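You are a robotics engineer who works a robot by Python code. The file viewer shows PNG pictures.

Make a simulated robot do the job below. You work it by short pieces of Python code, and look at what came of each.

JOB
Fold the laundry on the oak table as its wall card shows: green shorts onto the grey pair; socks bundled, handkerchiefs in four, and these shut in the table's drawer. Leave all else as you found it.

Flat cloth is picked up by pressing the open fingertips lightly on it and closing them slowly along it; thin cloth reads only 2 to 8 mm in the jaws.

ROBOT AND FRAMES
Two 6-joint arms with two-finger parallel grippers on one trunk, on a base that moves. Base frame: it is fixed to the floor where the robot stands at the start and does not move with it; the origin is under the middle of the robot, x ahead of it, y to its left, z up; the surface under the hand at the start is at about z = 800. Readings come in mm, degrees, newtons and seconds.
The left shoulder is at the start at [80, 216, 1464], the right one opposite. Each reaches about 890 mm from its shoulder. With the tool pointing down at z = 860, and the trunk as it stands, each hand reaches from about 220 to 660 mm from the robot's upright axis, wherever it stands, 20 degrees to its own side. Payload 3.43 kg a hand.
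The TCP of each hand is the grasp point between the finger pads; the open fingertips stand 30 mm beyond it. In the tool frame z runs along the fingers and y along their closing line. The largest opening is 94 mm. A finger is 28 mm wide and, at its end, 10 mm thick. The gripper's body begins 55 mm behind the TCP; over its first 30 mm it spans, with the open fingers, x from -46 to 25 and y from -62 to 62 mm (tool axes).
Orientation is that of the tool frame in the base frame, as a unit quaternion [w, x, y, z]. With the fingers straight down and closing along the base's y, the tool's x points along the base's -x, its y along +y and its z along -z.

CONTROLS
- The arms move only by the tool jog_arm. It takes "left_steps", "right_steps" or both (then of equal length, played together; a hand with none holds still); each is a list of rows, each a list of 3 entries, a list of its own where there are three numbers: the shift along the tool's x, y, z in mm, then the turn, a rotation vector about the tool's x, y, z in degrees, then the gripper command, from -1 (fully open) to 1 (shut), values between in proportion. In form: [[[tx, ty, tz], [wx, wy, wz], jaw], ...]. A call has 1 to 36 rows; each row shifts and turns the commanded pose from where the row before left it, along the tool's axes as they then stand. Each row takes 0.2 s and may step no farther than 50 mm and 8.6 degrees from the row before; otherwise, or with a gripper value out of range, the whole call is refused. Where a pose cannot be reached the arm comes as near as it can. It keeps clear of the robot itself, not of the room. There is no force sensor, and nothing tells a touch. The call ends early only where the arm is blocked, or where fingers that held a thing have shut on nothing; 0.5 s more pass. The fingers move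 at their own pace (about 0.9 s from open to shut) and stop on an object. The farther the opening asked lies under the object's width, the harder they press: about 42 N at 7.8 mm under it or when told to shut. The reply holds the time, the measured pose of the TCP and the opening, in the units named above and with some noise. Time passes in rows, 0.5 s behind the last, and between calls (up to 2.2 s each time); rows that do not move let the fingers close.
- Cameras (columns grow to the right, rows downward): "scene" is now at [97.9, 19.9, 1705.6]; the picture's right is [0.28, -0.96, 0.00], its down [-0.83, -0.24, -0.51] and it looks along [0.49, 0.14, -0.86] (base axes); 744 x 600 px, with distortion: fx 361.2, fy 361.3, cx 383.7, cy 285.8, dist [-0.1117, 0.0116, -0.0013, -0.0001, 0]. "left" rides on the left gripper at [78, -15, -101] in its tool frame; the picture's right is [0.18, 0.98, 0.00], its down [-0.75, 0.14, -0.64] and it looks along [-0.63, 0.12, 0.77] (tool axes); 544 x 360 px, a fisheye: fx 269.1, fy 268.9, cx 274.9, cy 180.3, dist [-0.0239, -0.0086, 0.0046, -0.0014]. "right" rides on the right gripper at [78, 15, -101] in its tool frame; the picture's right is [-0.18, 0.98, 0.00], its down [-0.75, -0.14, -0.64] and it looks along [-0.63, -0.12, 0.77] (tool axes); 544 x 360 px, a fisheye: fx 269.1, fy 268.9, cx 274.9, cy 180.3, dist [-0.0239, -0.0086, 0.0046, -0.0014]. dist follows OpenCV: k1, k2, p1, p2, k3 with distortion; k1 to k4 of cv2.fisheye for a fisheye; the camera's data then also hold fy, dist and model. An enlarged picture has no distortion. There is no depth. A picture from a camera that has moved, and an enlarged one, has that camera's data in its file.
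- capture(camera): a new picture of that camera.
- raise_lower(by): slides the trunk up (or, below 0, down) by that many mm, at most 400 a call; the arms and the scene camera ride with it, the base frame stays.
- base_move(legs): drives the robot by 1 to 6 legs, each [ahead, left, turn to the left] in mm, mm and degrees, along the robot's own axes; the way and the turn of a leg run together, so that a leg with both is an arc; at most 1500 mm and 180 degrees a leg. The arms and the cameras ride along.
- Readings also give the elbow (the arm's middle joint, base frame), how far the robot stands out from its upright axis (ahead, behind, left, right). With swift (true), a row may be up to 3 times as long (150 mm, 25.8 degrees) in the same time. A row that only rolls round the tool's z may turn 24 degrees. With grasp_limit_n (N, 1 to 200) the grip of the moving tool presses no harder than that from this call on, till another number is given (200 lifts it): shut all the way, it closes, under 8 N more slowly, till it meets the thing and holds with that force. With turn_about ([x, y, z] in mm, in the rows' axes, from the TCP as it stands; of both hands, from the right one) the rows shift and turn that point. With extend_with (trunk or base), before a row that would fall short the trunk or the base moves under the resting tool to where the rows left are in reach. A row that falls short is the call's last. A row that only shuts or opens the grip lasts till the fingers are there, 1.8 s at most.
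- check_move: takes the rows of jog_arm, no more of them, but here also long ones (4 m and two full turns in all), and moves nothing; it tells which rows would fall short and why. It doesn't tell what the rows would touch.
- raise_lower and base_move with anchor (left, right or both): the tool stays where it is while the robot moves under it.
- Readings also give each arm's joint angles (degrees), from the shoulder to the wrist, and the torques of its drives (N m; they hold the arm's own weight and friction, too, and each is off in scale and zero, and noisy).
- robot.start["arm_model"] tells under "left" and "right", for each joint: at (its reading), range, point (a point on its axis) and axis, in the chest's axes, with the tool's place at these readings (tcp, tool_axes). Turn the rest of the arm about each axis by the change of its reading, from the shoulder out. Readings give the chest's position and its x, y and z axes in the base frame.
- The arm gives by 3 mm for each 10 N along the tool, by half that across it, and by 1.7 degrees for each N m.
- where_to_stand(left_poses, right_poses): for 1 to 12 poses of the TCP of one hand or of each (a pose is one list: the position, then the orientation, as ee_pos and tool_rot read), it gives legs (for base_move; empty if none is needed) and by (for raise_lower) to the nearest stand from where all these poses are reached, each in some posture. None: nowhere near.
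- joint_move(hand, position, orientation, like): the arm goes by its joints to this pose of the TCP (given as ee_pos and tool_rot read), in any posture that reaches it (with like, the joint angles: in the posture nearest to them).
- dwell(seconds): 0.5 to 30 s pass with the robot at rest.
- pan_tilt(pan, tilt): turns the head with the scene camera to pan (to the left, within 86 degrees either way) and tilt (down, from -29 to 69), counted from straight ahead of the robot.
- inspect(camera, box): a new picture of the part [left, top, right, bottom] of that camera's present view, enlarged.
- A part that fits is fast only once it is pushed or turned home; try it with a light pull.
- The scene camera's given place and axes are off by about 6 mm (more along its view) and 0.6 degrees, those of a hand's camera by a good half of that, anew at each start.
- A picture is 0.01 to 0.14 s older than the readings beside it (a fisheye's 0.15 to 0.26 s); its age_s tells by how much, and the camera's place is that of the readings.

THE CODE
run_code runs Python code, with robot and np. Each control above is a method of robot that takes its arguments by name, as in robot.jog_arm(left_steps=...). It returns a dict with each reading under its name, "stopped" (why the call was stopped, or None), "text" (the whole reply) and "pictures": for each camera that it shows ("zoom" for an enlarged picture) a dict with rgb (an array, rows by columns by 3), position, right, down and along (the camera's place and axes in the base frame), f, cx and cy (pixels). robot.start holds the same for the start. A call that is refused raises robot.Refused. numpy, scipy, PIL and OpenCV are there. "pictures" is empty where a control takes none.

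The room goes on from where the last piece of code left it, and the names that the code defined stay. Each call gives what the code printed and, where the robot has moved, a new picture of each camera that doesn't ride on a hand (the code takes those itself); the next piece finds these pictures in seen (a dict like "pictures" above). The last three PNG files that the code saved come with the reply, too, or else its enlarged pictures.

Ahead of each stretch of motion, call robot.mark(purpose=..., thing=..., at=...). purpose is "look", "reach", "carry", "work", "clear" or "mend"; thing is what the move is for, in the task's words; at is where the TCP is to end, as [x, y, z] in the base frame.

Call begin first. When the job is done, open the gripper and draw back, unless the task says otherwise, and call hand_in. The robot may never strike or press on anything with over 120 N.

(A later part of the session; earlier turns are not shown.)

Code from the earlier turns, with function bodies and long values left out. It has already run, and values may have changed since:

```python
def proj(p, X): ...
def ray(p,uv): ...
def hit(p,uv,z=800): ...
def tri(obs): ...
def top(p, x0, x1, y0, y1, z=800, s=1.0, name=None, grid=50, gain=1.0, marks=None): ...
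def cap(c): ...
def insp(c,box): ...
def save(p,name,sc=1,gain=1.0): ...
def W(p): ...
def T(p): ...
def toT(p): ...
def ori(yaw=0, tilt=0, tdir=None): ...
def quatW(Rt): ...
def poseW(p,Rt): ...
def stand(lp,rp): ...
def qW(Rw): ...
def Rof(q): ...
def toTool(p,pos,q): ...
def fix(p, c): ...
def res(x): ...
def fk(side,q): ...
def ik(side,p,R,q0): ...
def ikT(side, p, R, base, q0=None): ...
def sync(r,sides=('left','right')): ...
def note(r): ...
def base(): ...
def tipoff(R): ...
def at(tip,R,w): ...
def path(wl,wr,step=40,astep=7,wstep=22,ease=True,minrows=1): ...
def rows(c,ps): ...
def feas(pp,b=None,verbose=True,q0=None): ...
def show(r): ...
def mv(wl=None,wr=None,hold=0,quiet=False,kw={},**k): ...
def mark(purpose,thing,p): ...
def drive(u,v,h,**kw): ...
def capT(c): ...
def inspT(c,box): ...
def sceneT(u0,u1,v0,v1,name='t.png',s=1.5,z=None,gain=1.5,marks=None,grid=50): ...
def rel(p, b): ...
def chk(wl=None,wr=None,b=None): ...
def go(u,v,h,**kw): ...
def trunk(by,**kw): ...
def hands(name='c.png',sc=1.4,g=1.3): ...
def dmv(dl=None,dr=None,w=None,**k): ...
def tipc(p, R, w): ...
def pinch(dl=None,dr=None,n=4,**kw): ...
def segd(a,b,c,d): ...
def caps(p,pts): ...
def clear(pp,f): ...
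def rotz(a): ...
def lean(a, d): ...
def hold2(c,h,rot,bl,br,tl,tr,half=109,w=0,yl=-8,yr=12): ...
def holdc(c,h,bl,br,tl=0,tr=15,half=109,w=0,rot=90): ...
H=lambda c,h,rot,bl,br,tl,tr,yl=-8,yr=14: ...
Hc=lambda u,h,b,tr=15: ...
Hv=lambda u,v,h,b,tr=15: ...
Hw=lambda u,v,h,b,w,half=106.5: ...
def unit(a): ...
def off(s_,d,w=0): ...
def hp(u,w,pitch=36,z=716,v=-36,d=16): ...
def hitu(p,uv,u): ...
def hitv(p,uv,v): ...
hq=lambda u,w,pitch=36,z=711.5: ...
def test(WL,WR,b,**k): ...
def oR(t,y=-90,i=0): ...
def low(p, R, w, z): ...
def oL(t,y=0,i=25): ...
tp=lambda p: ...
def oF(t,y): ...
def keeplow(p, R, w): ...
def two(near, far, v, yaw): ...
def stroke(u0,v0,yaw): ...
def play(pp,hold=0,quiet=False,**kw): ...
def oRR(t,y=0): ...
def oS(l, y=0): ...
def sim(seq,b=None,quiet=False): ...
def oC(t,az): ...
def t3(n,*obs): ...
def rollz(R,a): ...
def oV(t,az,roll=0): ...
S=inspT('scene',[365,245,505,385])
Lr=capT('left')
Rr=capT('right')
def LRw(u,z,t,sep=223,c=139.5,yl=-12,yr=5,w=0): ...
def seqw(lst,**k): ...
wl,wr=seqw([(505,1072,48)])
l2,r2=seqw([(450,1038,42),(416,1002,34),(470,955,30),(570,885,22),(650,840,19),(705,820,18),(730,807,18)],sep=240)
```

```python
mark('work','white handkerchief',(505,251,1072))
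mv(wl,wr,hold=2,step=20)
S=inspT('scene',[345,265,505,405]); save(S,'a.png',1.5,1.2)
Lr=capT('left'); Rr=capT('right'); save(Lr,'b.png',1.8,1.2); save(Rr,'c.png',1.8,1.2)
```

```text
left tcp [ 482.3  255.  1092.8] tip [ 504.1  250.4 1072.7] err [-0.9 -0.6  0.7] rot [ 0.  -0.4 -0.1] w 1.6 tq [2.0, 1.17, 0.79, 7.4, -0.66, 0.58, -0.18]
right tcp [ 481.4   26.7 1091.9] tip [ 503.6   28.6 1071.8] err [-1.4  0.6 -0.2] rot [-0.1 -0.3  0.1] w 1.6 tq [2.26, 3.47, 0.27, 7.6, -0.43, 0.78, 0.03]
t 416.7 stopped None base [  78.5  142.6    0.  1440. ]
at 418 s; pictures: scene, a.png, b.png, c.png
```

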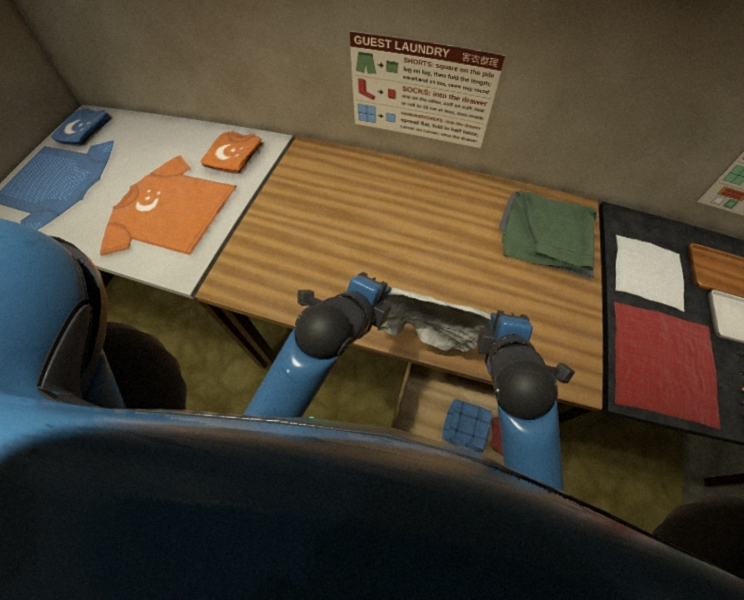

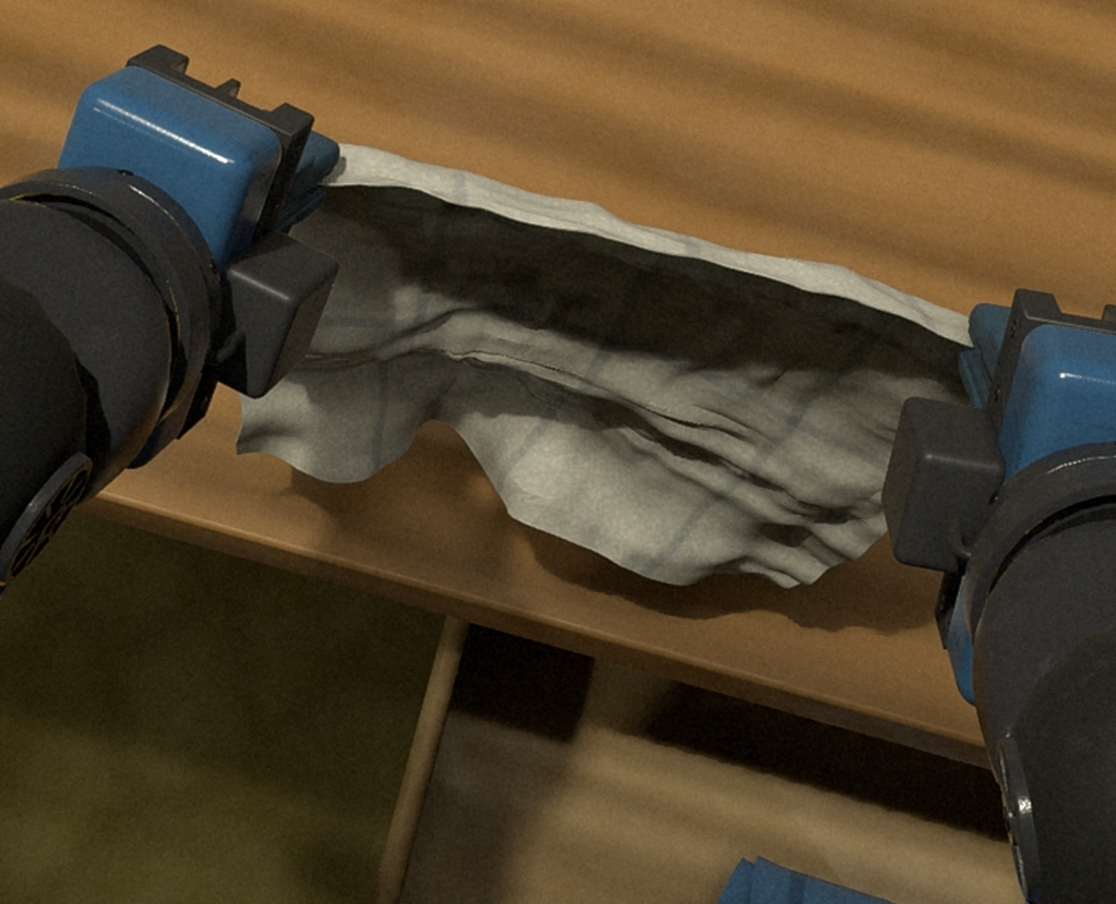

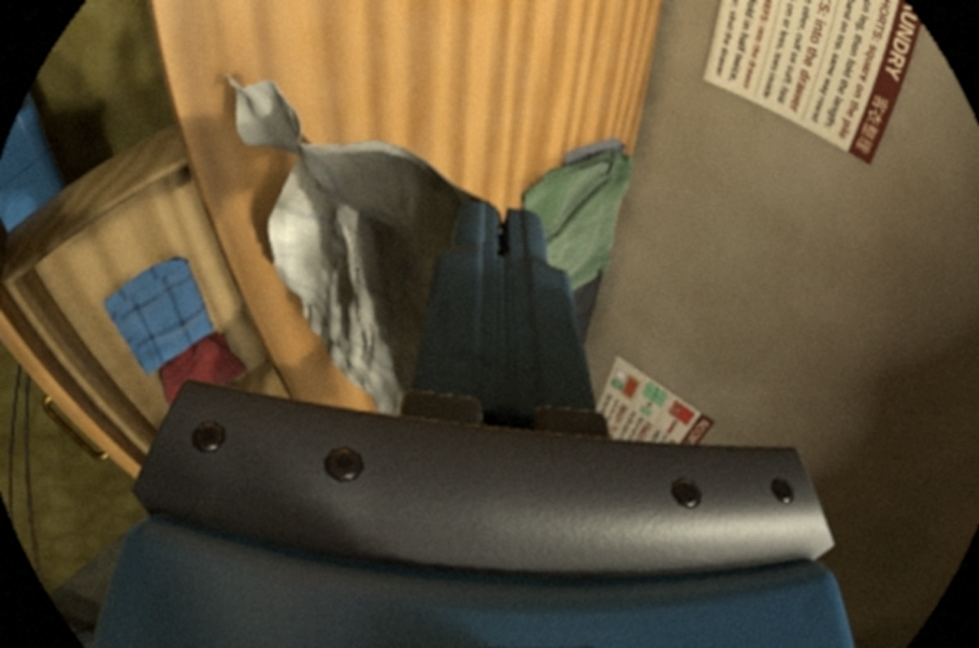

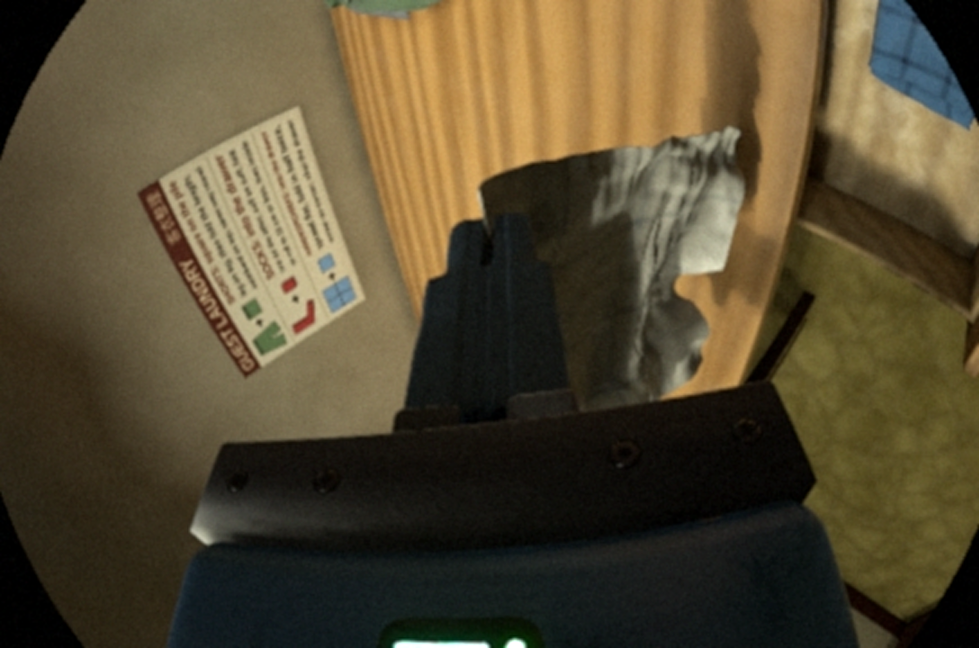

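```python
l2,r2=seqw([(450,1040,42),(414,1003,34),(470,955,30),(570,885,22),(645,840,18),(690,820,15)],sep=223)
_=sim([(l2,r2,dict(step=25))])
mark('work','white handkerchief',(690,251,820))
mv(l2,r2,hold=2,step=25)
sceneT(400,800,-60,340,s=2.3,gain=1.15,name='a.png')
Lr=capT('left'); Rr=capT('right'); save(Lr,'b.png',1.8,1.0); save(Rr,'c.png',1.8,1.0)
```

```text
left 19 err 0.0 bad [] qmin [-32. -31.  62. -12. -80. -91.] qmax [-11.  22. 146.   0. -69. -71.] dq 9.0 elbz 1076 camz 947
right 19 err 0.0 bad [] qmin [-36. -31.  62. -19. -83. -83.] qmax [-11.  22. 145.  -2. -69. -62.] dq 8.9 elbz 1076 camz 947
clearance [152, 151, 150, 147, 145, 144, 143, 143, 142, 141, 140, 139, 138, 137, 137, 136, 135, 134, 134] (3, 3)
every row is in reach [ 0  1  2  3  4  5  6  7  8  9 10 11 12 13 14 15 16 17 18]
left tcp [682.3 251.7 850.1] tip [689.9 250.1 821.1] err [-0.1 -0.9  1.1] rot [ 0.  -0.4 -0.1] w 1.6 tq [3.03, 13.25, 0.45, 7.17, -0.38, 0.11, -0.2]
right tcp [681.5  27.6 849.4] tip [689.2  28.3 820.4] err [-0.8  0.3  0.4] rot [-0.  -0.5  0.3] w 1.6 tq [2.24, 16.94, 0.42, 7.89, -0.07, 0.39, 0.04]
t 422.8 stopped None base [  78.1  142.4    0.  1440. ]
at 423 s; pictures: scene, a.png, b.png, c.png
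```

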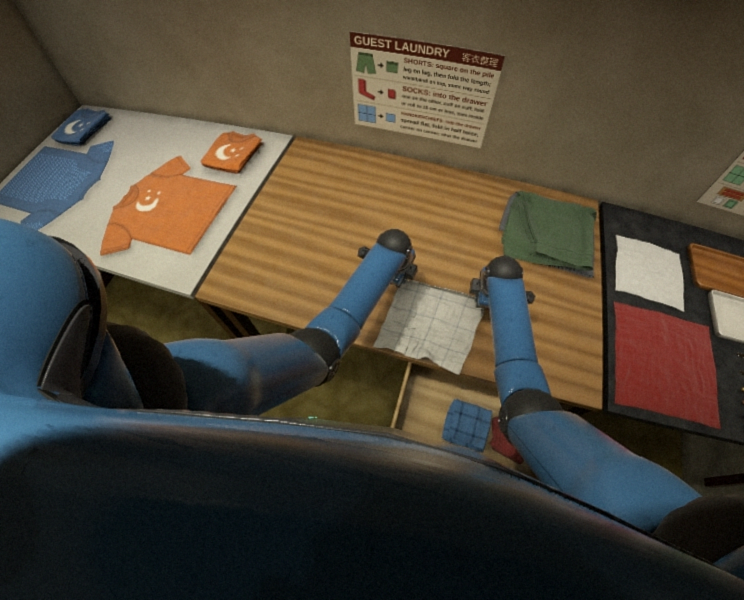

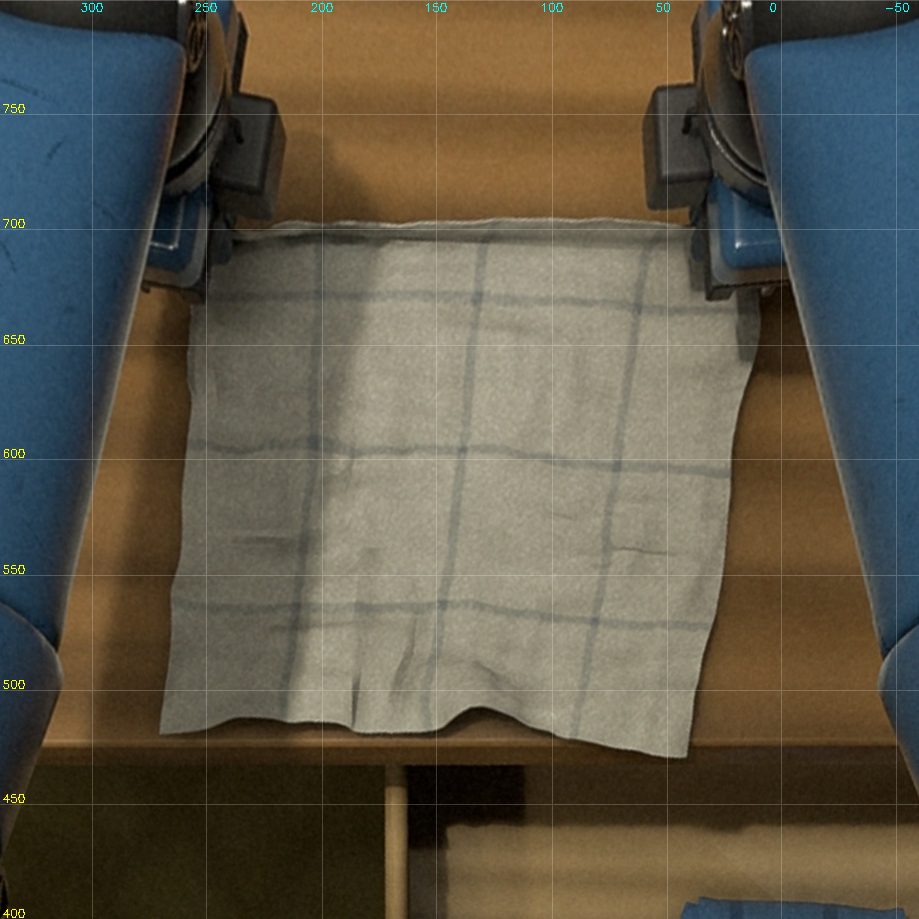

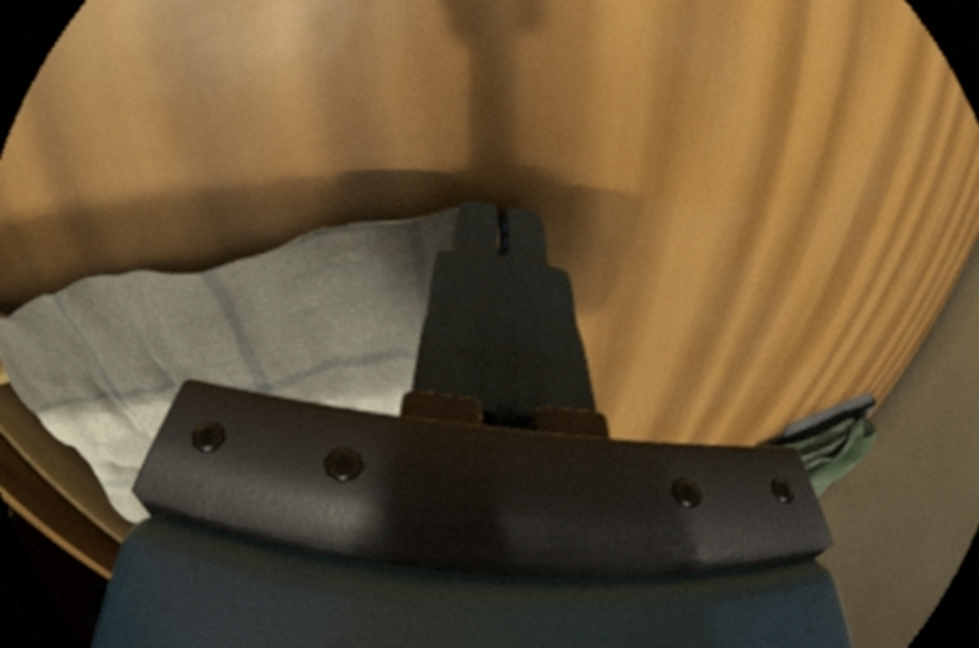

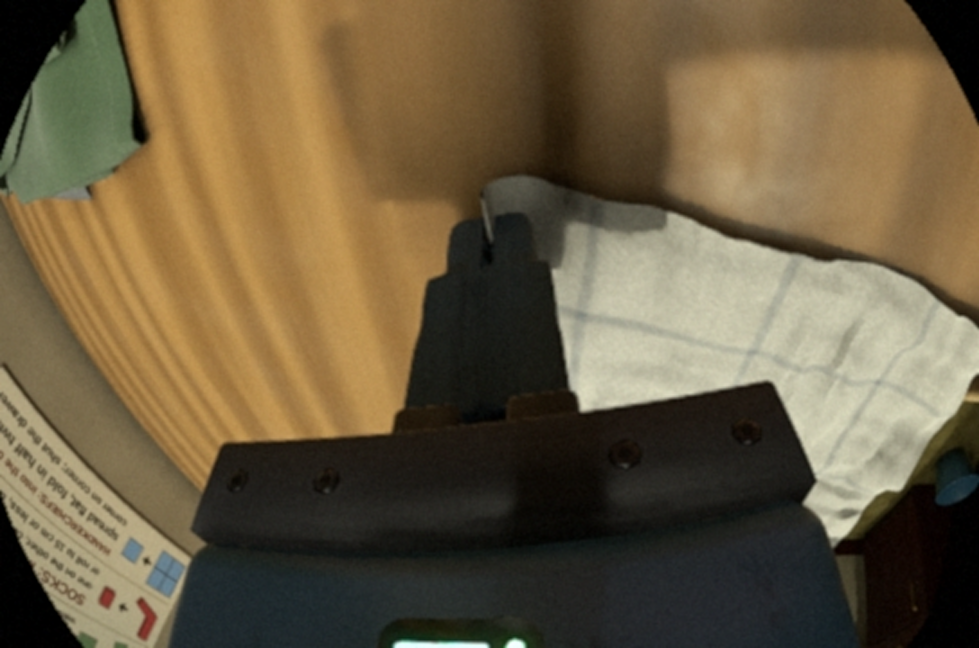

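```python
Lp=[(683,837,16),(653,867,22),(607,885,32),(562,869,42),(530,842,50),(517,828,53)]
Rp=[(677,839,16),(643,870,22),(594,889,32),(547,872,42),(514,843,50),(502,828,53)]
wl=[tipc((u,251+(690-u)*23/190,z),oF(t,-12),0) for u,z,t in Lp]
wr=[tipc((u,28+(690-u)*26/204,z),oRR(t,3),0) for u,z,t in Rp]
print([round(float(np.linalg.norm(tp(a)-tp(b))),1) for a,b in zip(wl,wr)])
_=sim([(wl,wr,dict(step=18))])
```

```text
[222.3, 221.7, 221.2, 220.8, 220.5, 220.5]
left 15 err 0.0 bad [] qmin [-15. -24.  64.  -7. -74. -91.] qmax [-11.  21. 105.   0. -21. -82.] dq 7.3 elbz 1076 camz 907
right 15 err 0.0 bad [] qmin [-36. -22.  66. -48. -75. -82.] qmax [-12.  20. 106.  -2. -37. -27.] dq 10.5 elbz 1076 camz 907
clearance [134, 134, 135, 136, 138, 139, 141, 142, 144, 145, 147, 148, 149, 150, 151] (3, 3)
every row is in reach [ 0  1  2  3  4  5  6  7  8  9 10 11 12 13 14]
at 423 s; pictures: scene
```

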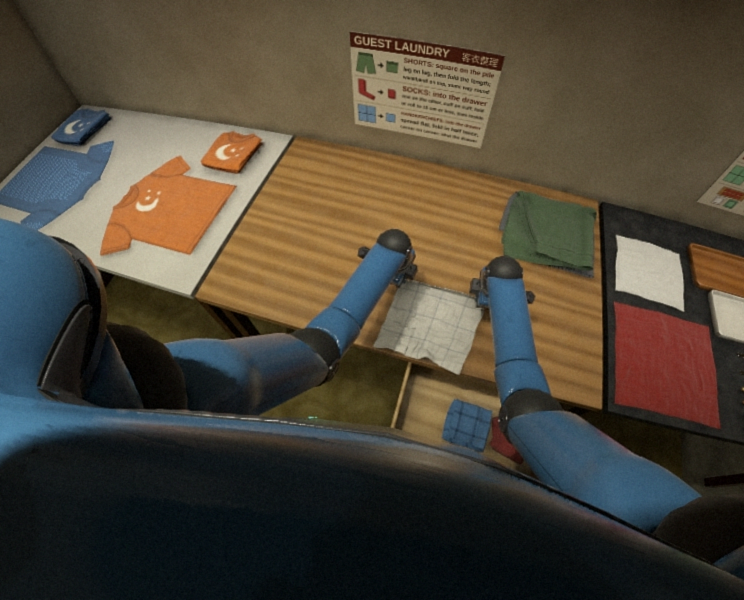

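```python
mark('work','white handkerchief',(500,274,814))
mv(wl,wr,hold=1,step=18)
sceneT(400,700,-20,340,s=2.7,gain=1.15,name='a.png')
Lr=capT('left'); Rr=capT('right'); save(Lr,'b.png',1.8,1.0); save(Rr,'c.png',1.8,1.0)
```

```text
left tcp [493.1 276.9 847. ] tip [516.5 271.9 828.9] err [-0.5  0.   0.9] rot [-0.1 -0.1 -0.4] w 1.6 tq [2.29, 0.85, 0.57, 7.61, 0.05, 0.83, -0.22]
right tcp [478.7  50.  845.4] tip [502.6  51.3 827.3] err [ 0.6 -0.7 -0.7] rot [-0.2 -0.2  0.3] w 1.6 tq [2.17, 3.07, 0.22, 7.82, -0.17, 0.52, 0.02]
t 426.9 stopped None base [  78.9  142.7    0.  1440. ]
at 427 s; pictures: scene, a.png, b.png, c.png
```

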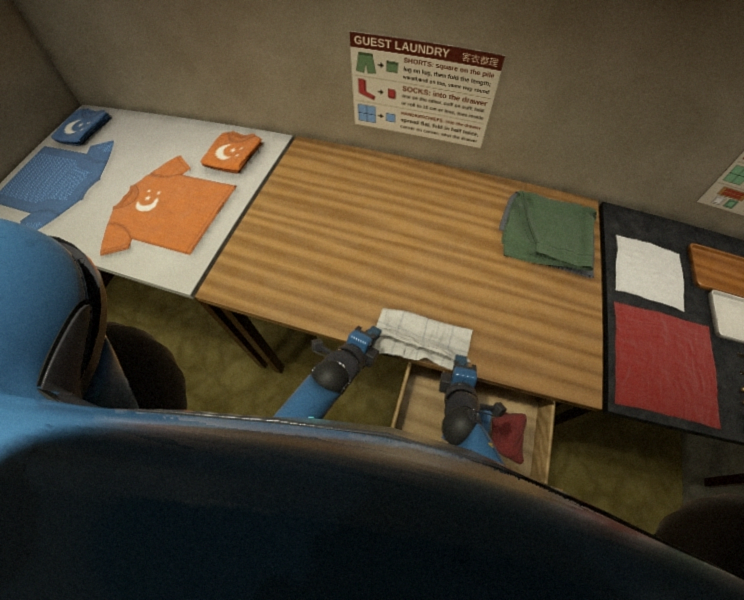

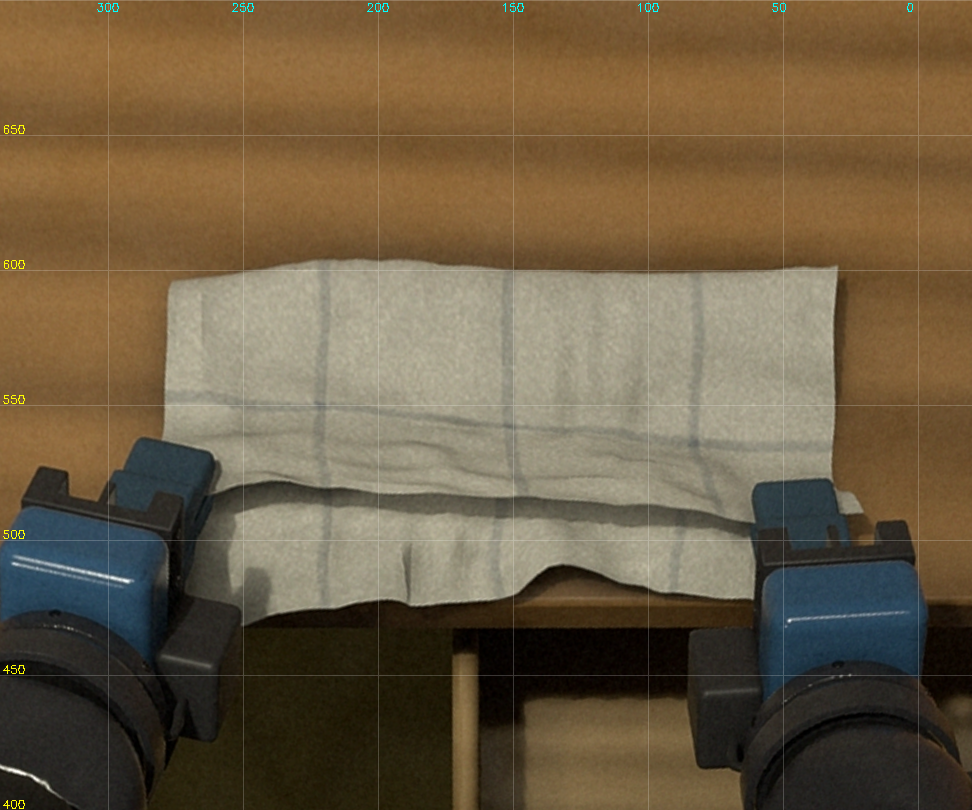

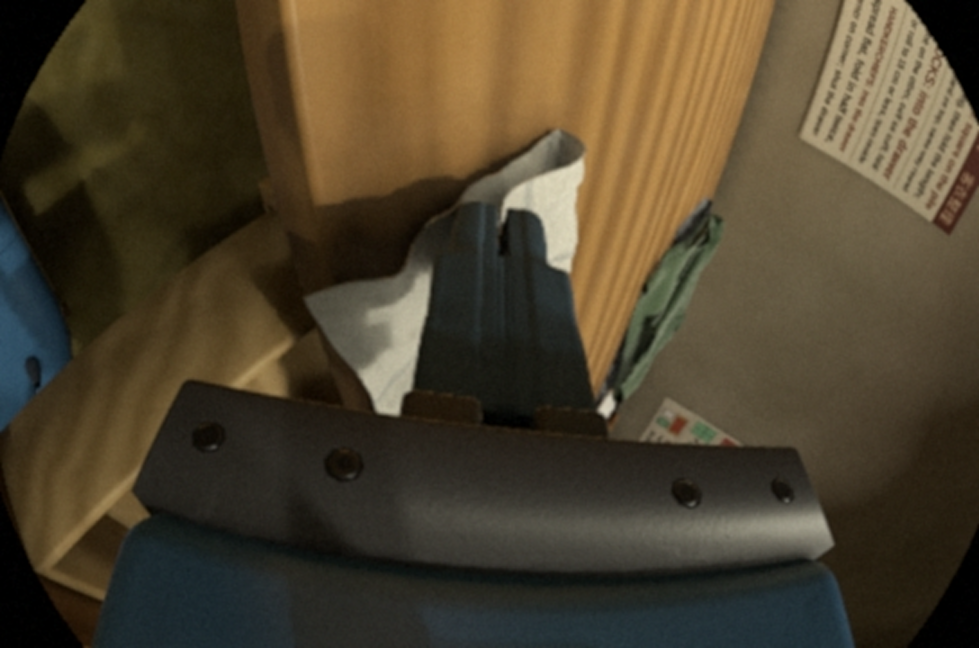

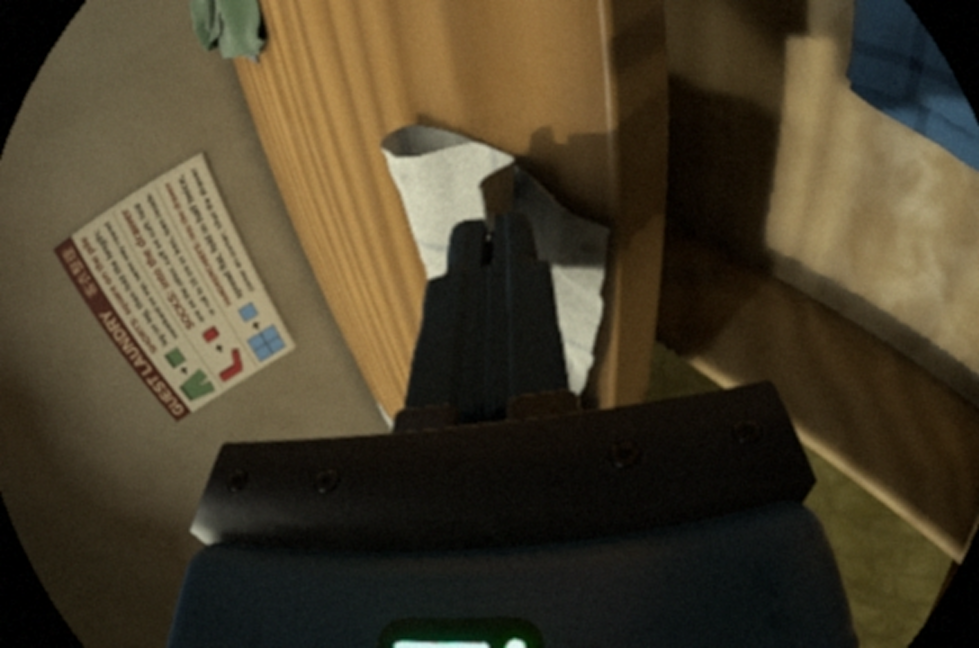

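```python
Lz=inspT('left',[150,50,340,240]); save(Lz,'a.png',1.6,1.0)
Rz=inspT('right',[195,50,365,220]); save(Rz,'b.png',1.6,1.3)
for z in (797,801,805): print('L',np.round(hit(Lr,np.array((305,297))/1.8,z)[0]),'R',np.round(hit(Rr,np.array((610,230))/1.8,z)[0]))
print('Lcrease',np.round(hit(Lr,np.array((558,129))/1.8,802)[0]),'Rcrease',np.round(hit(Rr,np.array((415,125))/1.8,802)[0]))
for z in (825,830,835): print('tab',np.round(hit(Rr,np.array((513,160))/1.8,z)[0]),np.round(hit(Rr,np.array((483,185))/1.8,z)[0]))
```

```text
L [469. 267. 797.] R [483.  49. 797.]
L [467. 271. 801.] R [479.  46. 801.]
L [466. 276. 805.] R [476.  43. 805.]
Lcrease [596. 275. 802.] Rcrease [597.  33. 802.]
tab [492.  17. 825.] [509.  30. 825.]
tab [485.  14. 830.] [501.  26. 830.]
tab [478.  10. 835.] [493.  21. 835.]
at 427 s; pictures: a.png, b.png
```

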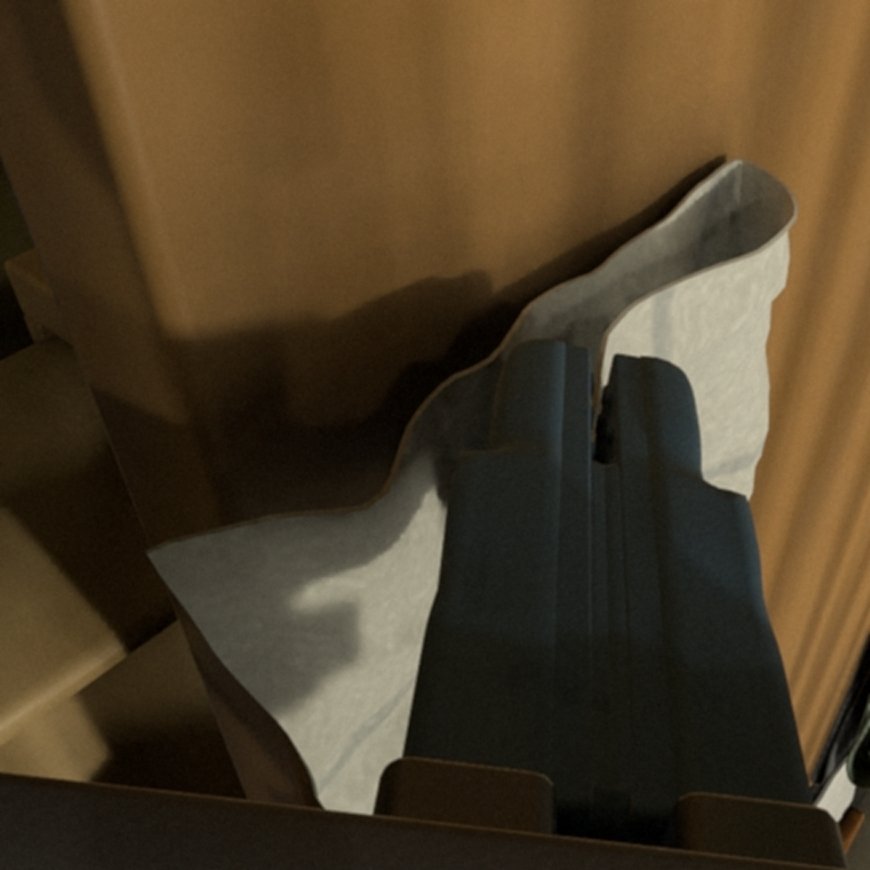

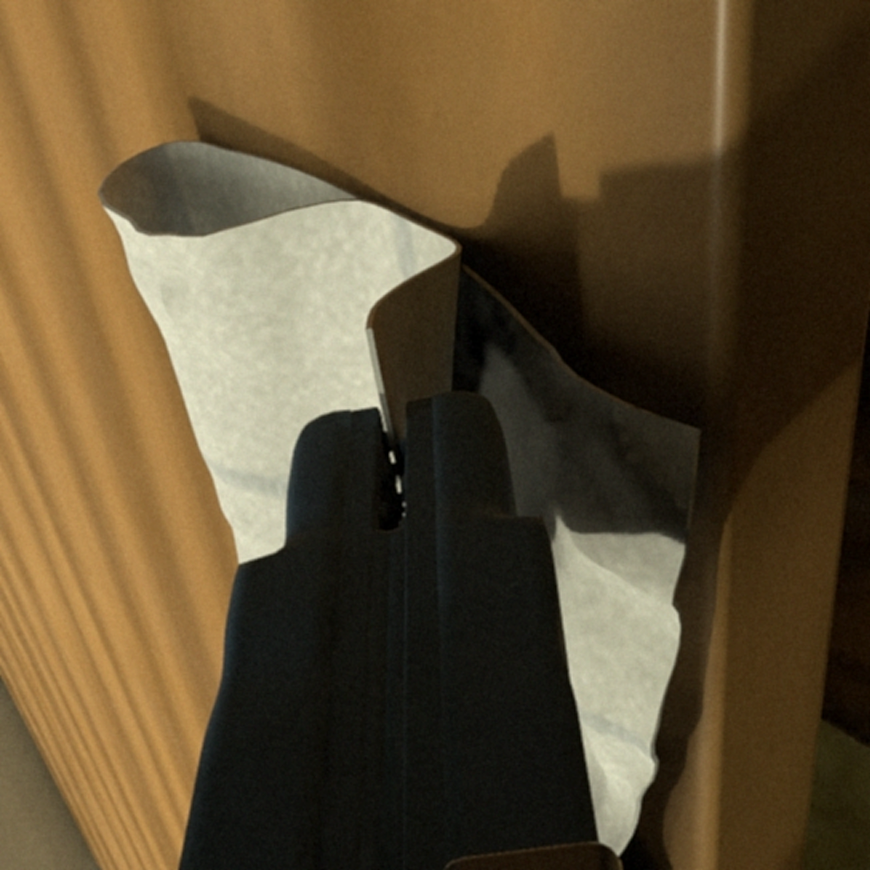

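```python
RL=oF(55,-12); RR=oRR(55,3)
w1=[tipc((500,267,817),RL,0),tipc((495,266,806.5),RL,0)]; r1=[tipc((503,60,818),RR,0),tipc((503,62,806.5),RR,0)]
w2=[tipc((486,276,806.5),RL,0)]; r2=[tipc((484,54,806.5),RR,0)]
_=sim([(w1,r1,dict(step=10)),(w2,r2,dict(step=7))])
mark('work','white handkerchief',(486,276,806.5))
mv(w1,r1,hold=0,step=10)
mv(w2,r2,hold=0,step=7)
sceneT(400,700,-20,340,s=2.7,gain=1.15,name='a.png')
Lz=inspT('left',[150,50,340,240]); save(Lz,'b.png',1.6,1.1)
Rz=inspT('right',[195,50,365,220]); save(Rz,'c.png',1.6,1.3)
```

```text
left 9 err 0.0 bad [] qmin [-19. -27.  93. -26. -20. -79.] qmax [-16. -24.  97.  -9. -12. -61.] dq 6.0 elbz 1095 camz 882
right 9 err 0.0 bad [] qmin [-41. -23.  89. -59. -37. -25.] qmax [-37. -20.  96. -49. -35. -12.] dq 3.6 elbz 1087 camz 882
clearance [148, 142, 139, 136, 136, 139, 144, 150, 153] (3, 3)
every row is in reach [0 1 2 3 4 5 6 7 8]
left tcp [471.8 270.7 827.3] tip [495.8 265.6 810.1] err [ 0.8 -0.4  3.6] rot [ 0.  -0.8 -0.4] w 1.6 tq [2.19, -2.94, 0.72, 4.22, 0.13, -0.14, -0.18]
right tcp [479.3  60.2 827. ] tip [503.9  61.5 809.8] err [ 0.9 -0.5  3.3] rot [-0.2 -0.8  0.3] w 1.6 tq [0.65, 0.48, 0.2, 4.08, 0.86, 0.13, -0.06]
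t 428.2 stopped None base [  77.3  142.4    0.  1440.3]
left tcp [462.9 279.8 827.2] tip [487.  274.7 810. ] err [ 1.  -1.3  3.5] rot [-0.1 -0.8 -0.5] w 1.6 tq [2.4, -3.45, 0.51, 4.59, 0.03, -0.56, -0.24]
right tcp [461.4  53.8 826.9] tip [485.9  55.1 809.7] err [1.9 1.1 3.2] rot [ 0.  -0.9  0.5] w 1.6 tq [1.33, -0.9, 0.27, 2.92, 0.85, -0.27, 0.0]
t 429.5 stopped None base [  77.6  142.5    0.  1440. ]
at 429 s; pictures: scene, a.png, b.png, c.png
```

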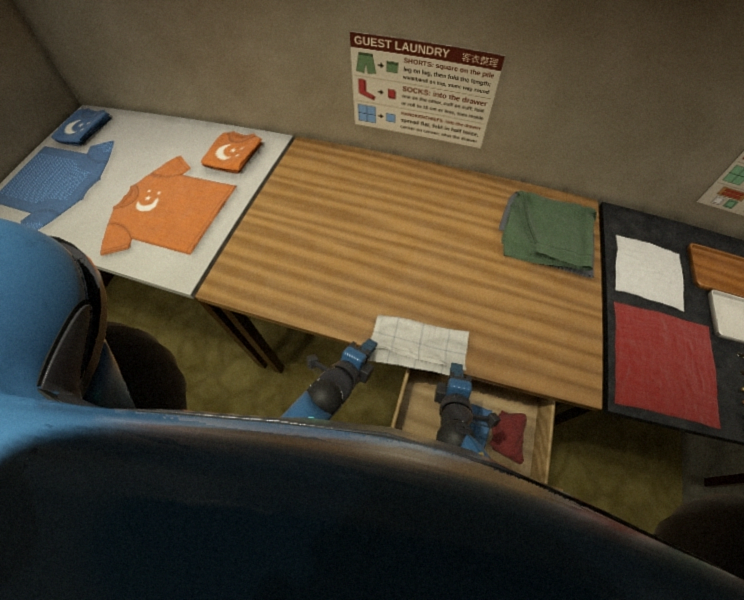

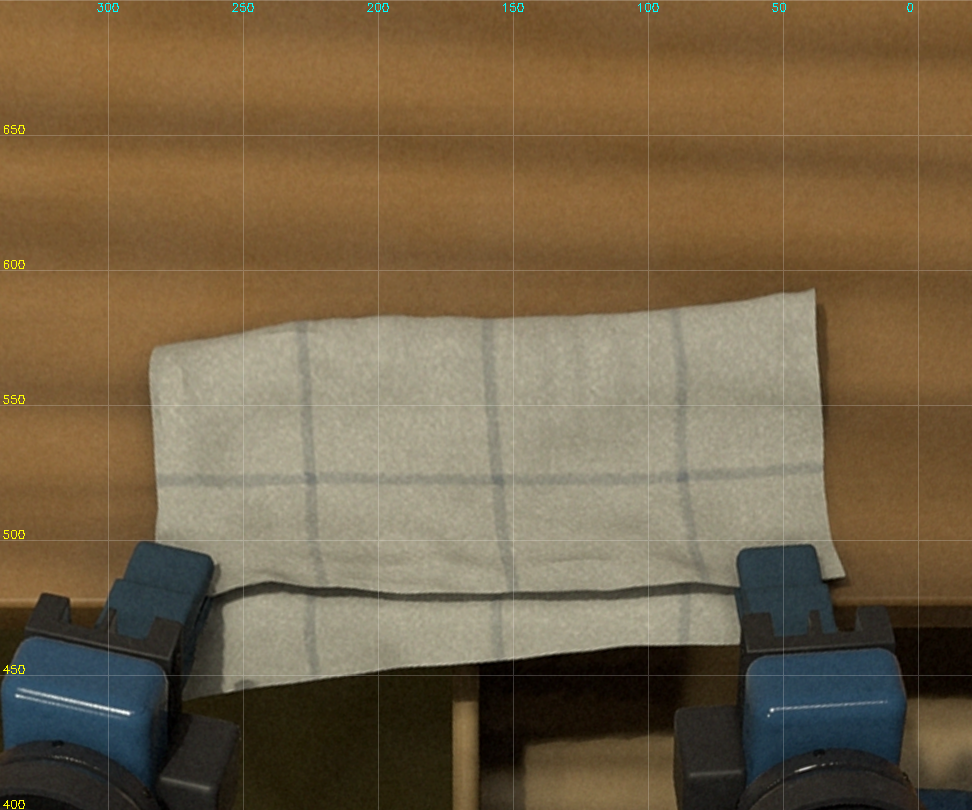

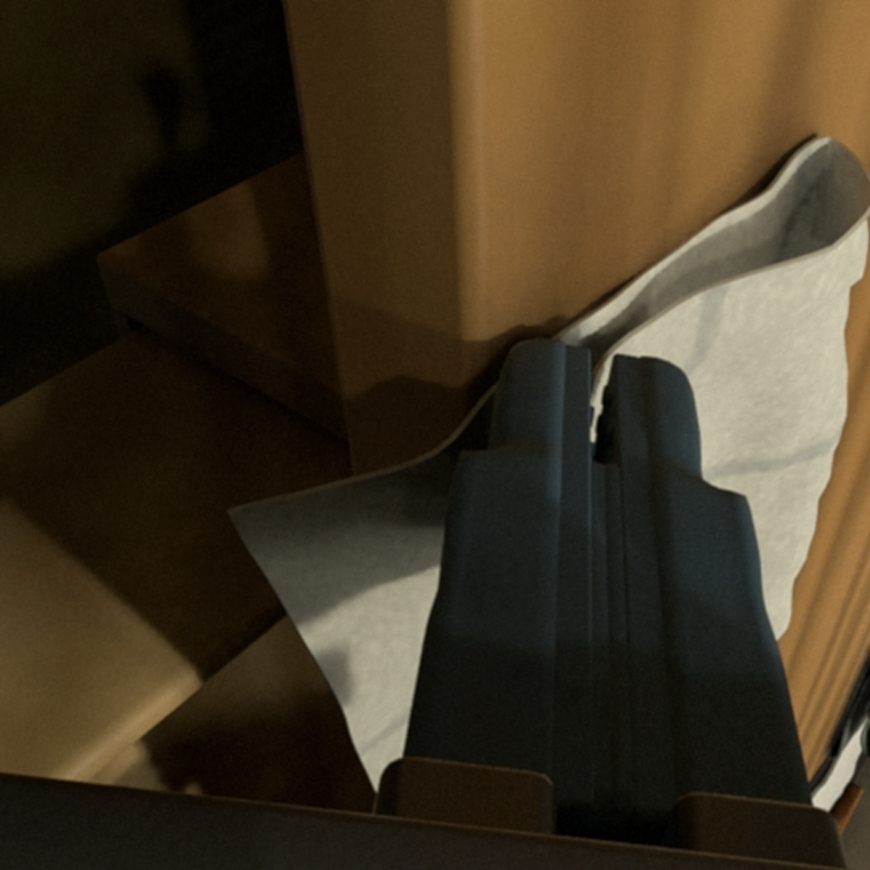

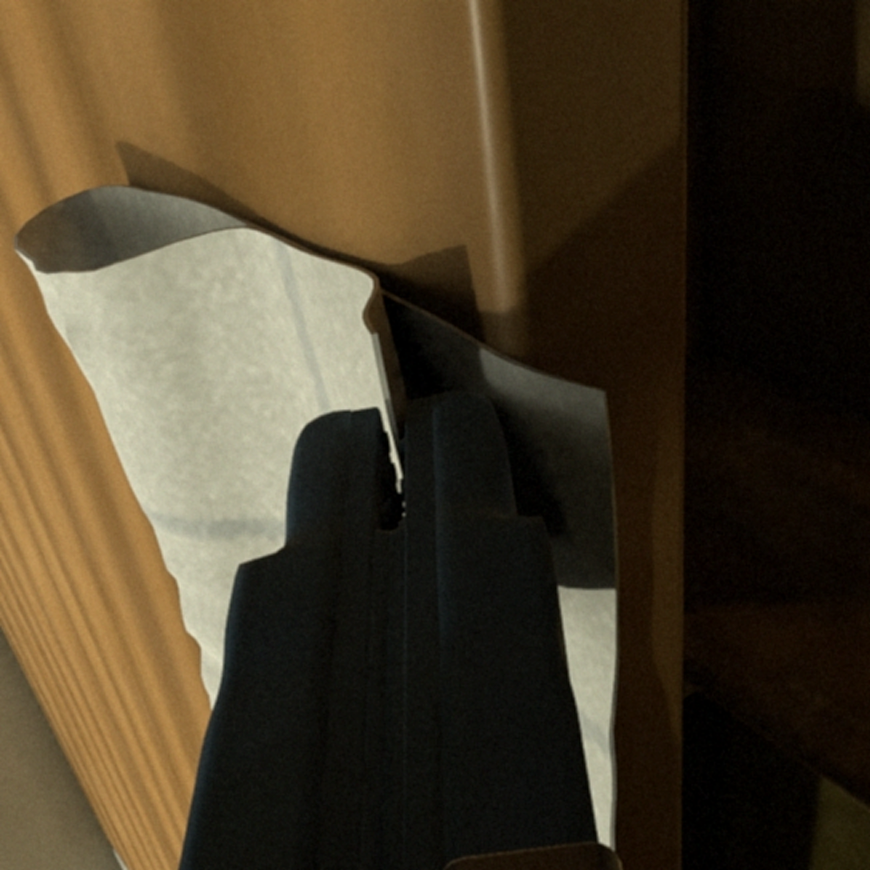

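```python
print(np.round(hit(Lz,np.array((230,510))/1.6,800)[0]),np.round(hit(Rz,np.array((605,392))/1.6,801)[0]))
mark('work','white handkerchief',(505,277,807.5))
mv([tipc((505,277,807.5),RL,0)],None,hold=0,step=7)
sceneT(400,700,-20,340,s=2.7,gain=1.15,name='a.png')
Lz=inspT('left',[150,50,340,240]); save(Lz,'b.png',1.6,1.1)
Rz=inspT('right',[195,50,365,220]); save(Rz,'c.png',1.6,1.3)
```

```text
[439. 293. 800.] [460.  35. 801.]
left tcp [480.1 281.  827.3] tip [504.2 275.9 810.1] err [-0.8 -1.1  2.6] rot [-0.  -0.6 -0.5] w 1.6 tq [2.34, -1.32, 0.42, 5.49, -0.03, 0.1, -0.21]
right tcp [461.1  53.7 826.9] tip [485.6  55.  809.7] err [1.6 1.  3.2] rot [ 0.  -0.9  0.5] w 1.6 tq [1.3, -0.96, 0.48, 2.69, 0.79, -0.21, 0.08]
t 430.5 stopped None base [  77.5  142.6    0.  1440. ]
at 431 s; pictures: scene, a.png, b.png, c.png
```

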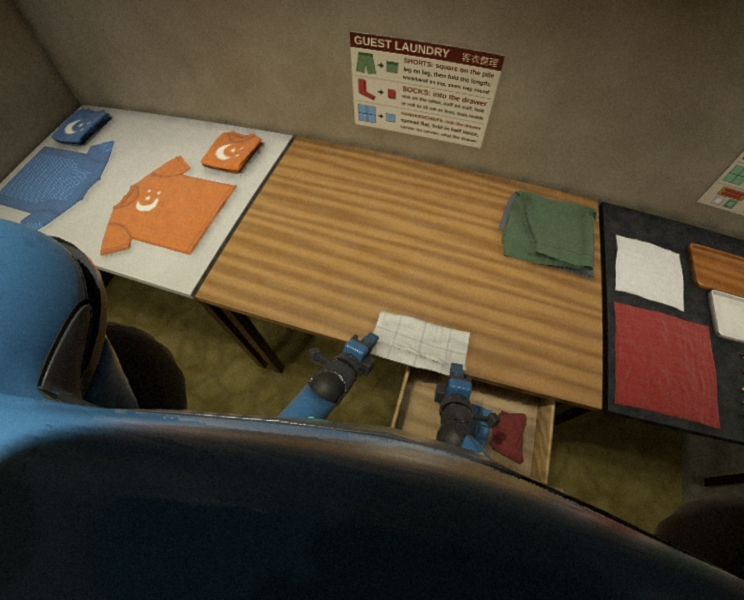

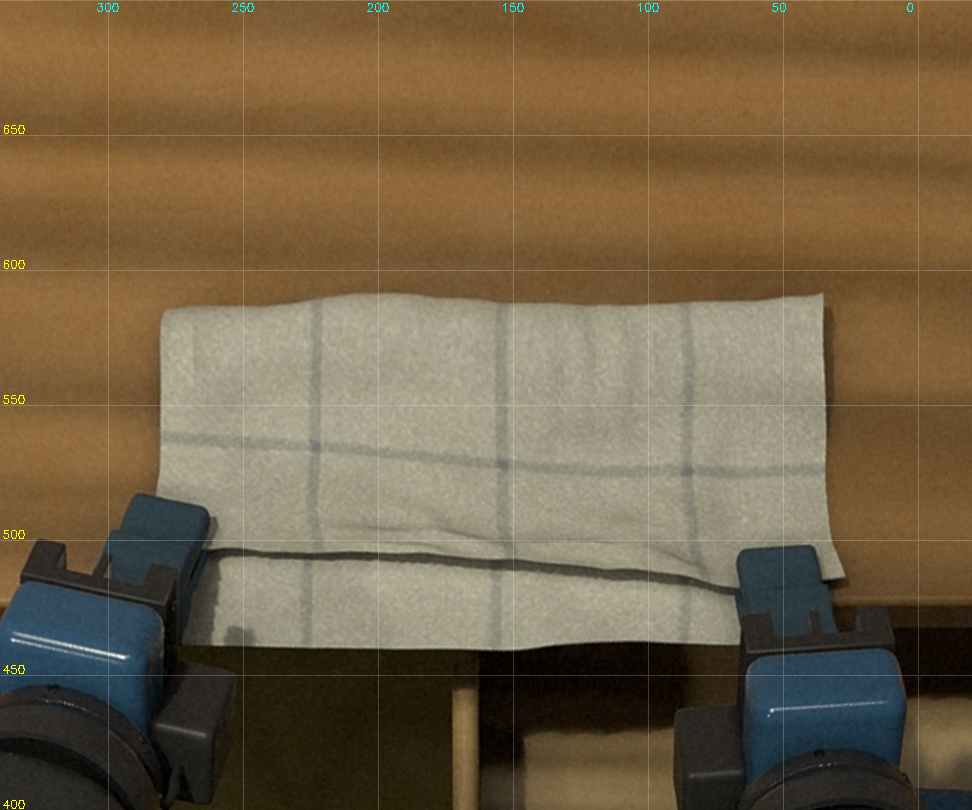

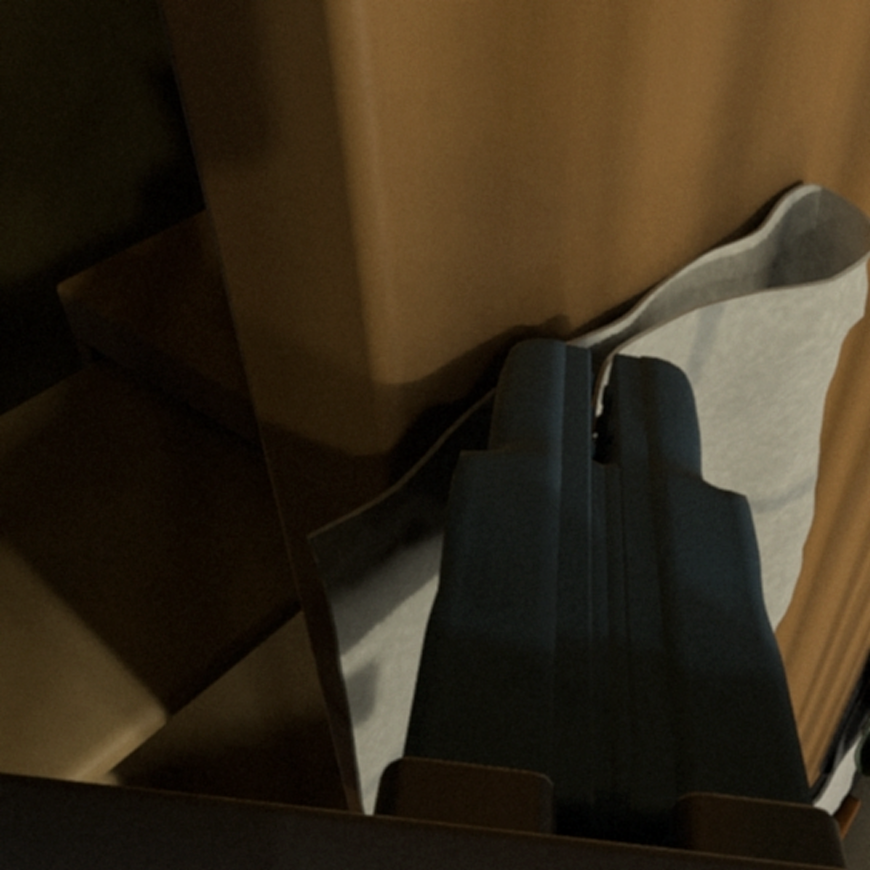

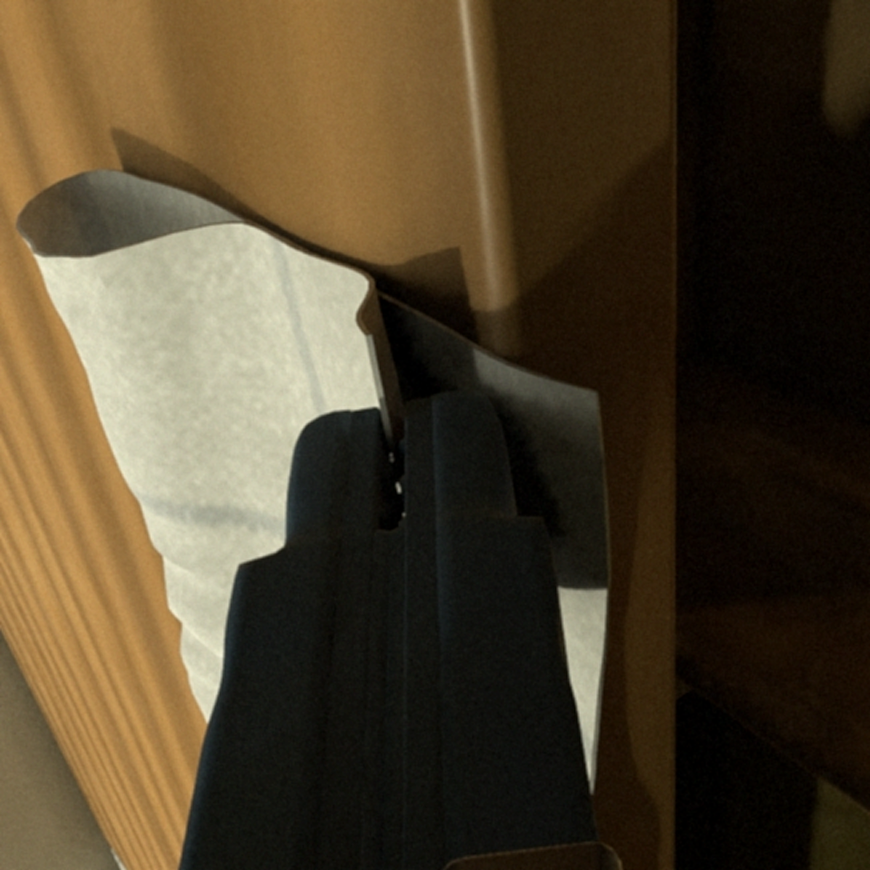

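```python
print(np.round(hit(Lz,np.array((308,540))/1.6,801)[0]),np.round(hit(Rz,np.array((597,392))/1.6,801)[0]))
mark('work','white handkerchief',(478,279,813))
mv([tipc((503,277,814),RL,0),tipc((478,279,814),RL,0)],None,hold=0,step=8)
sceneT(400,700,-20,340,s=2.7,gain=1.15,name='a.png')
Lz=inspT('left',[150,50,340,240]); save(Lz,'b.png',1.6,1.2)
```

```text
[464. 284. 801.] [461.  35. 801.]
left tcp [453.  283.2 832.4] tip [477.1 278.1 815.2] err [-0.9 -0.9  1.2] rot [ 0.2 -0.2 -0.4] w 1.6 tq [2.5, -1.95, 0.45, 6.85, -0.26, 0.66, -0.17]
right tcp [461.1  53.8 826.9] tip [485.6  55.1 809.7] err [1.6 1.1 3.2] rot [-0.1 -0.8  0.6] w 1.6 tq [1.44, -1.09, 0.28, 3.02, 0.8, -0.41, 0.06]
t 431.9 stopped None base [  77.9  142.5    0.  1440. ]
at 432 s; pictures: scene, a.png, b.png
```

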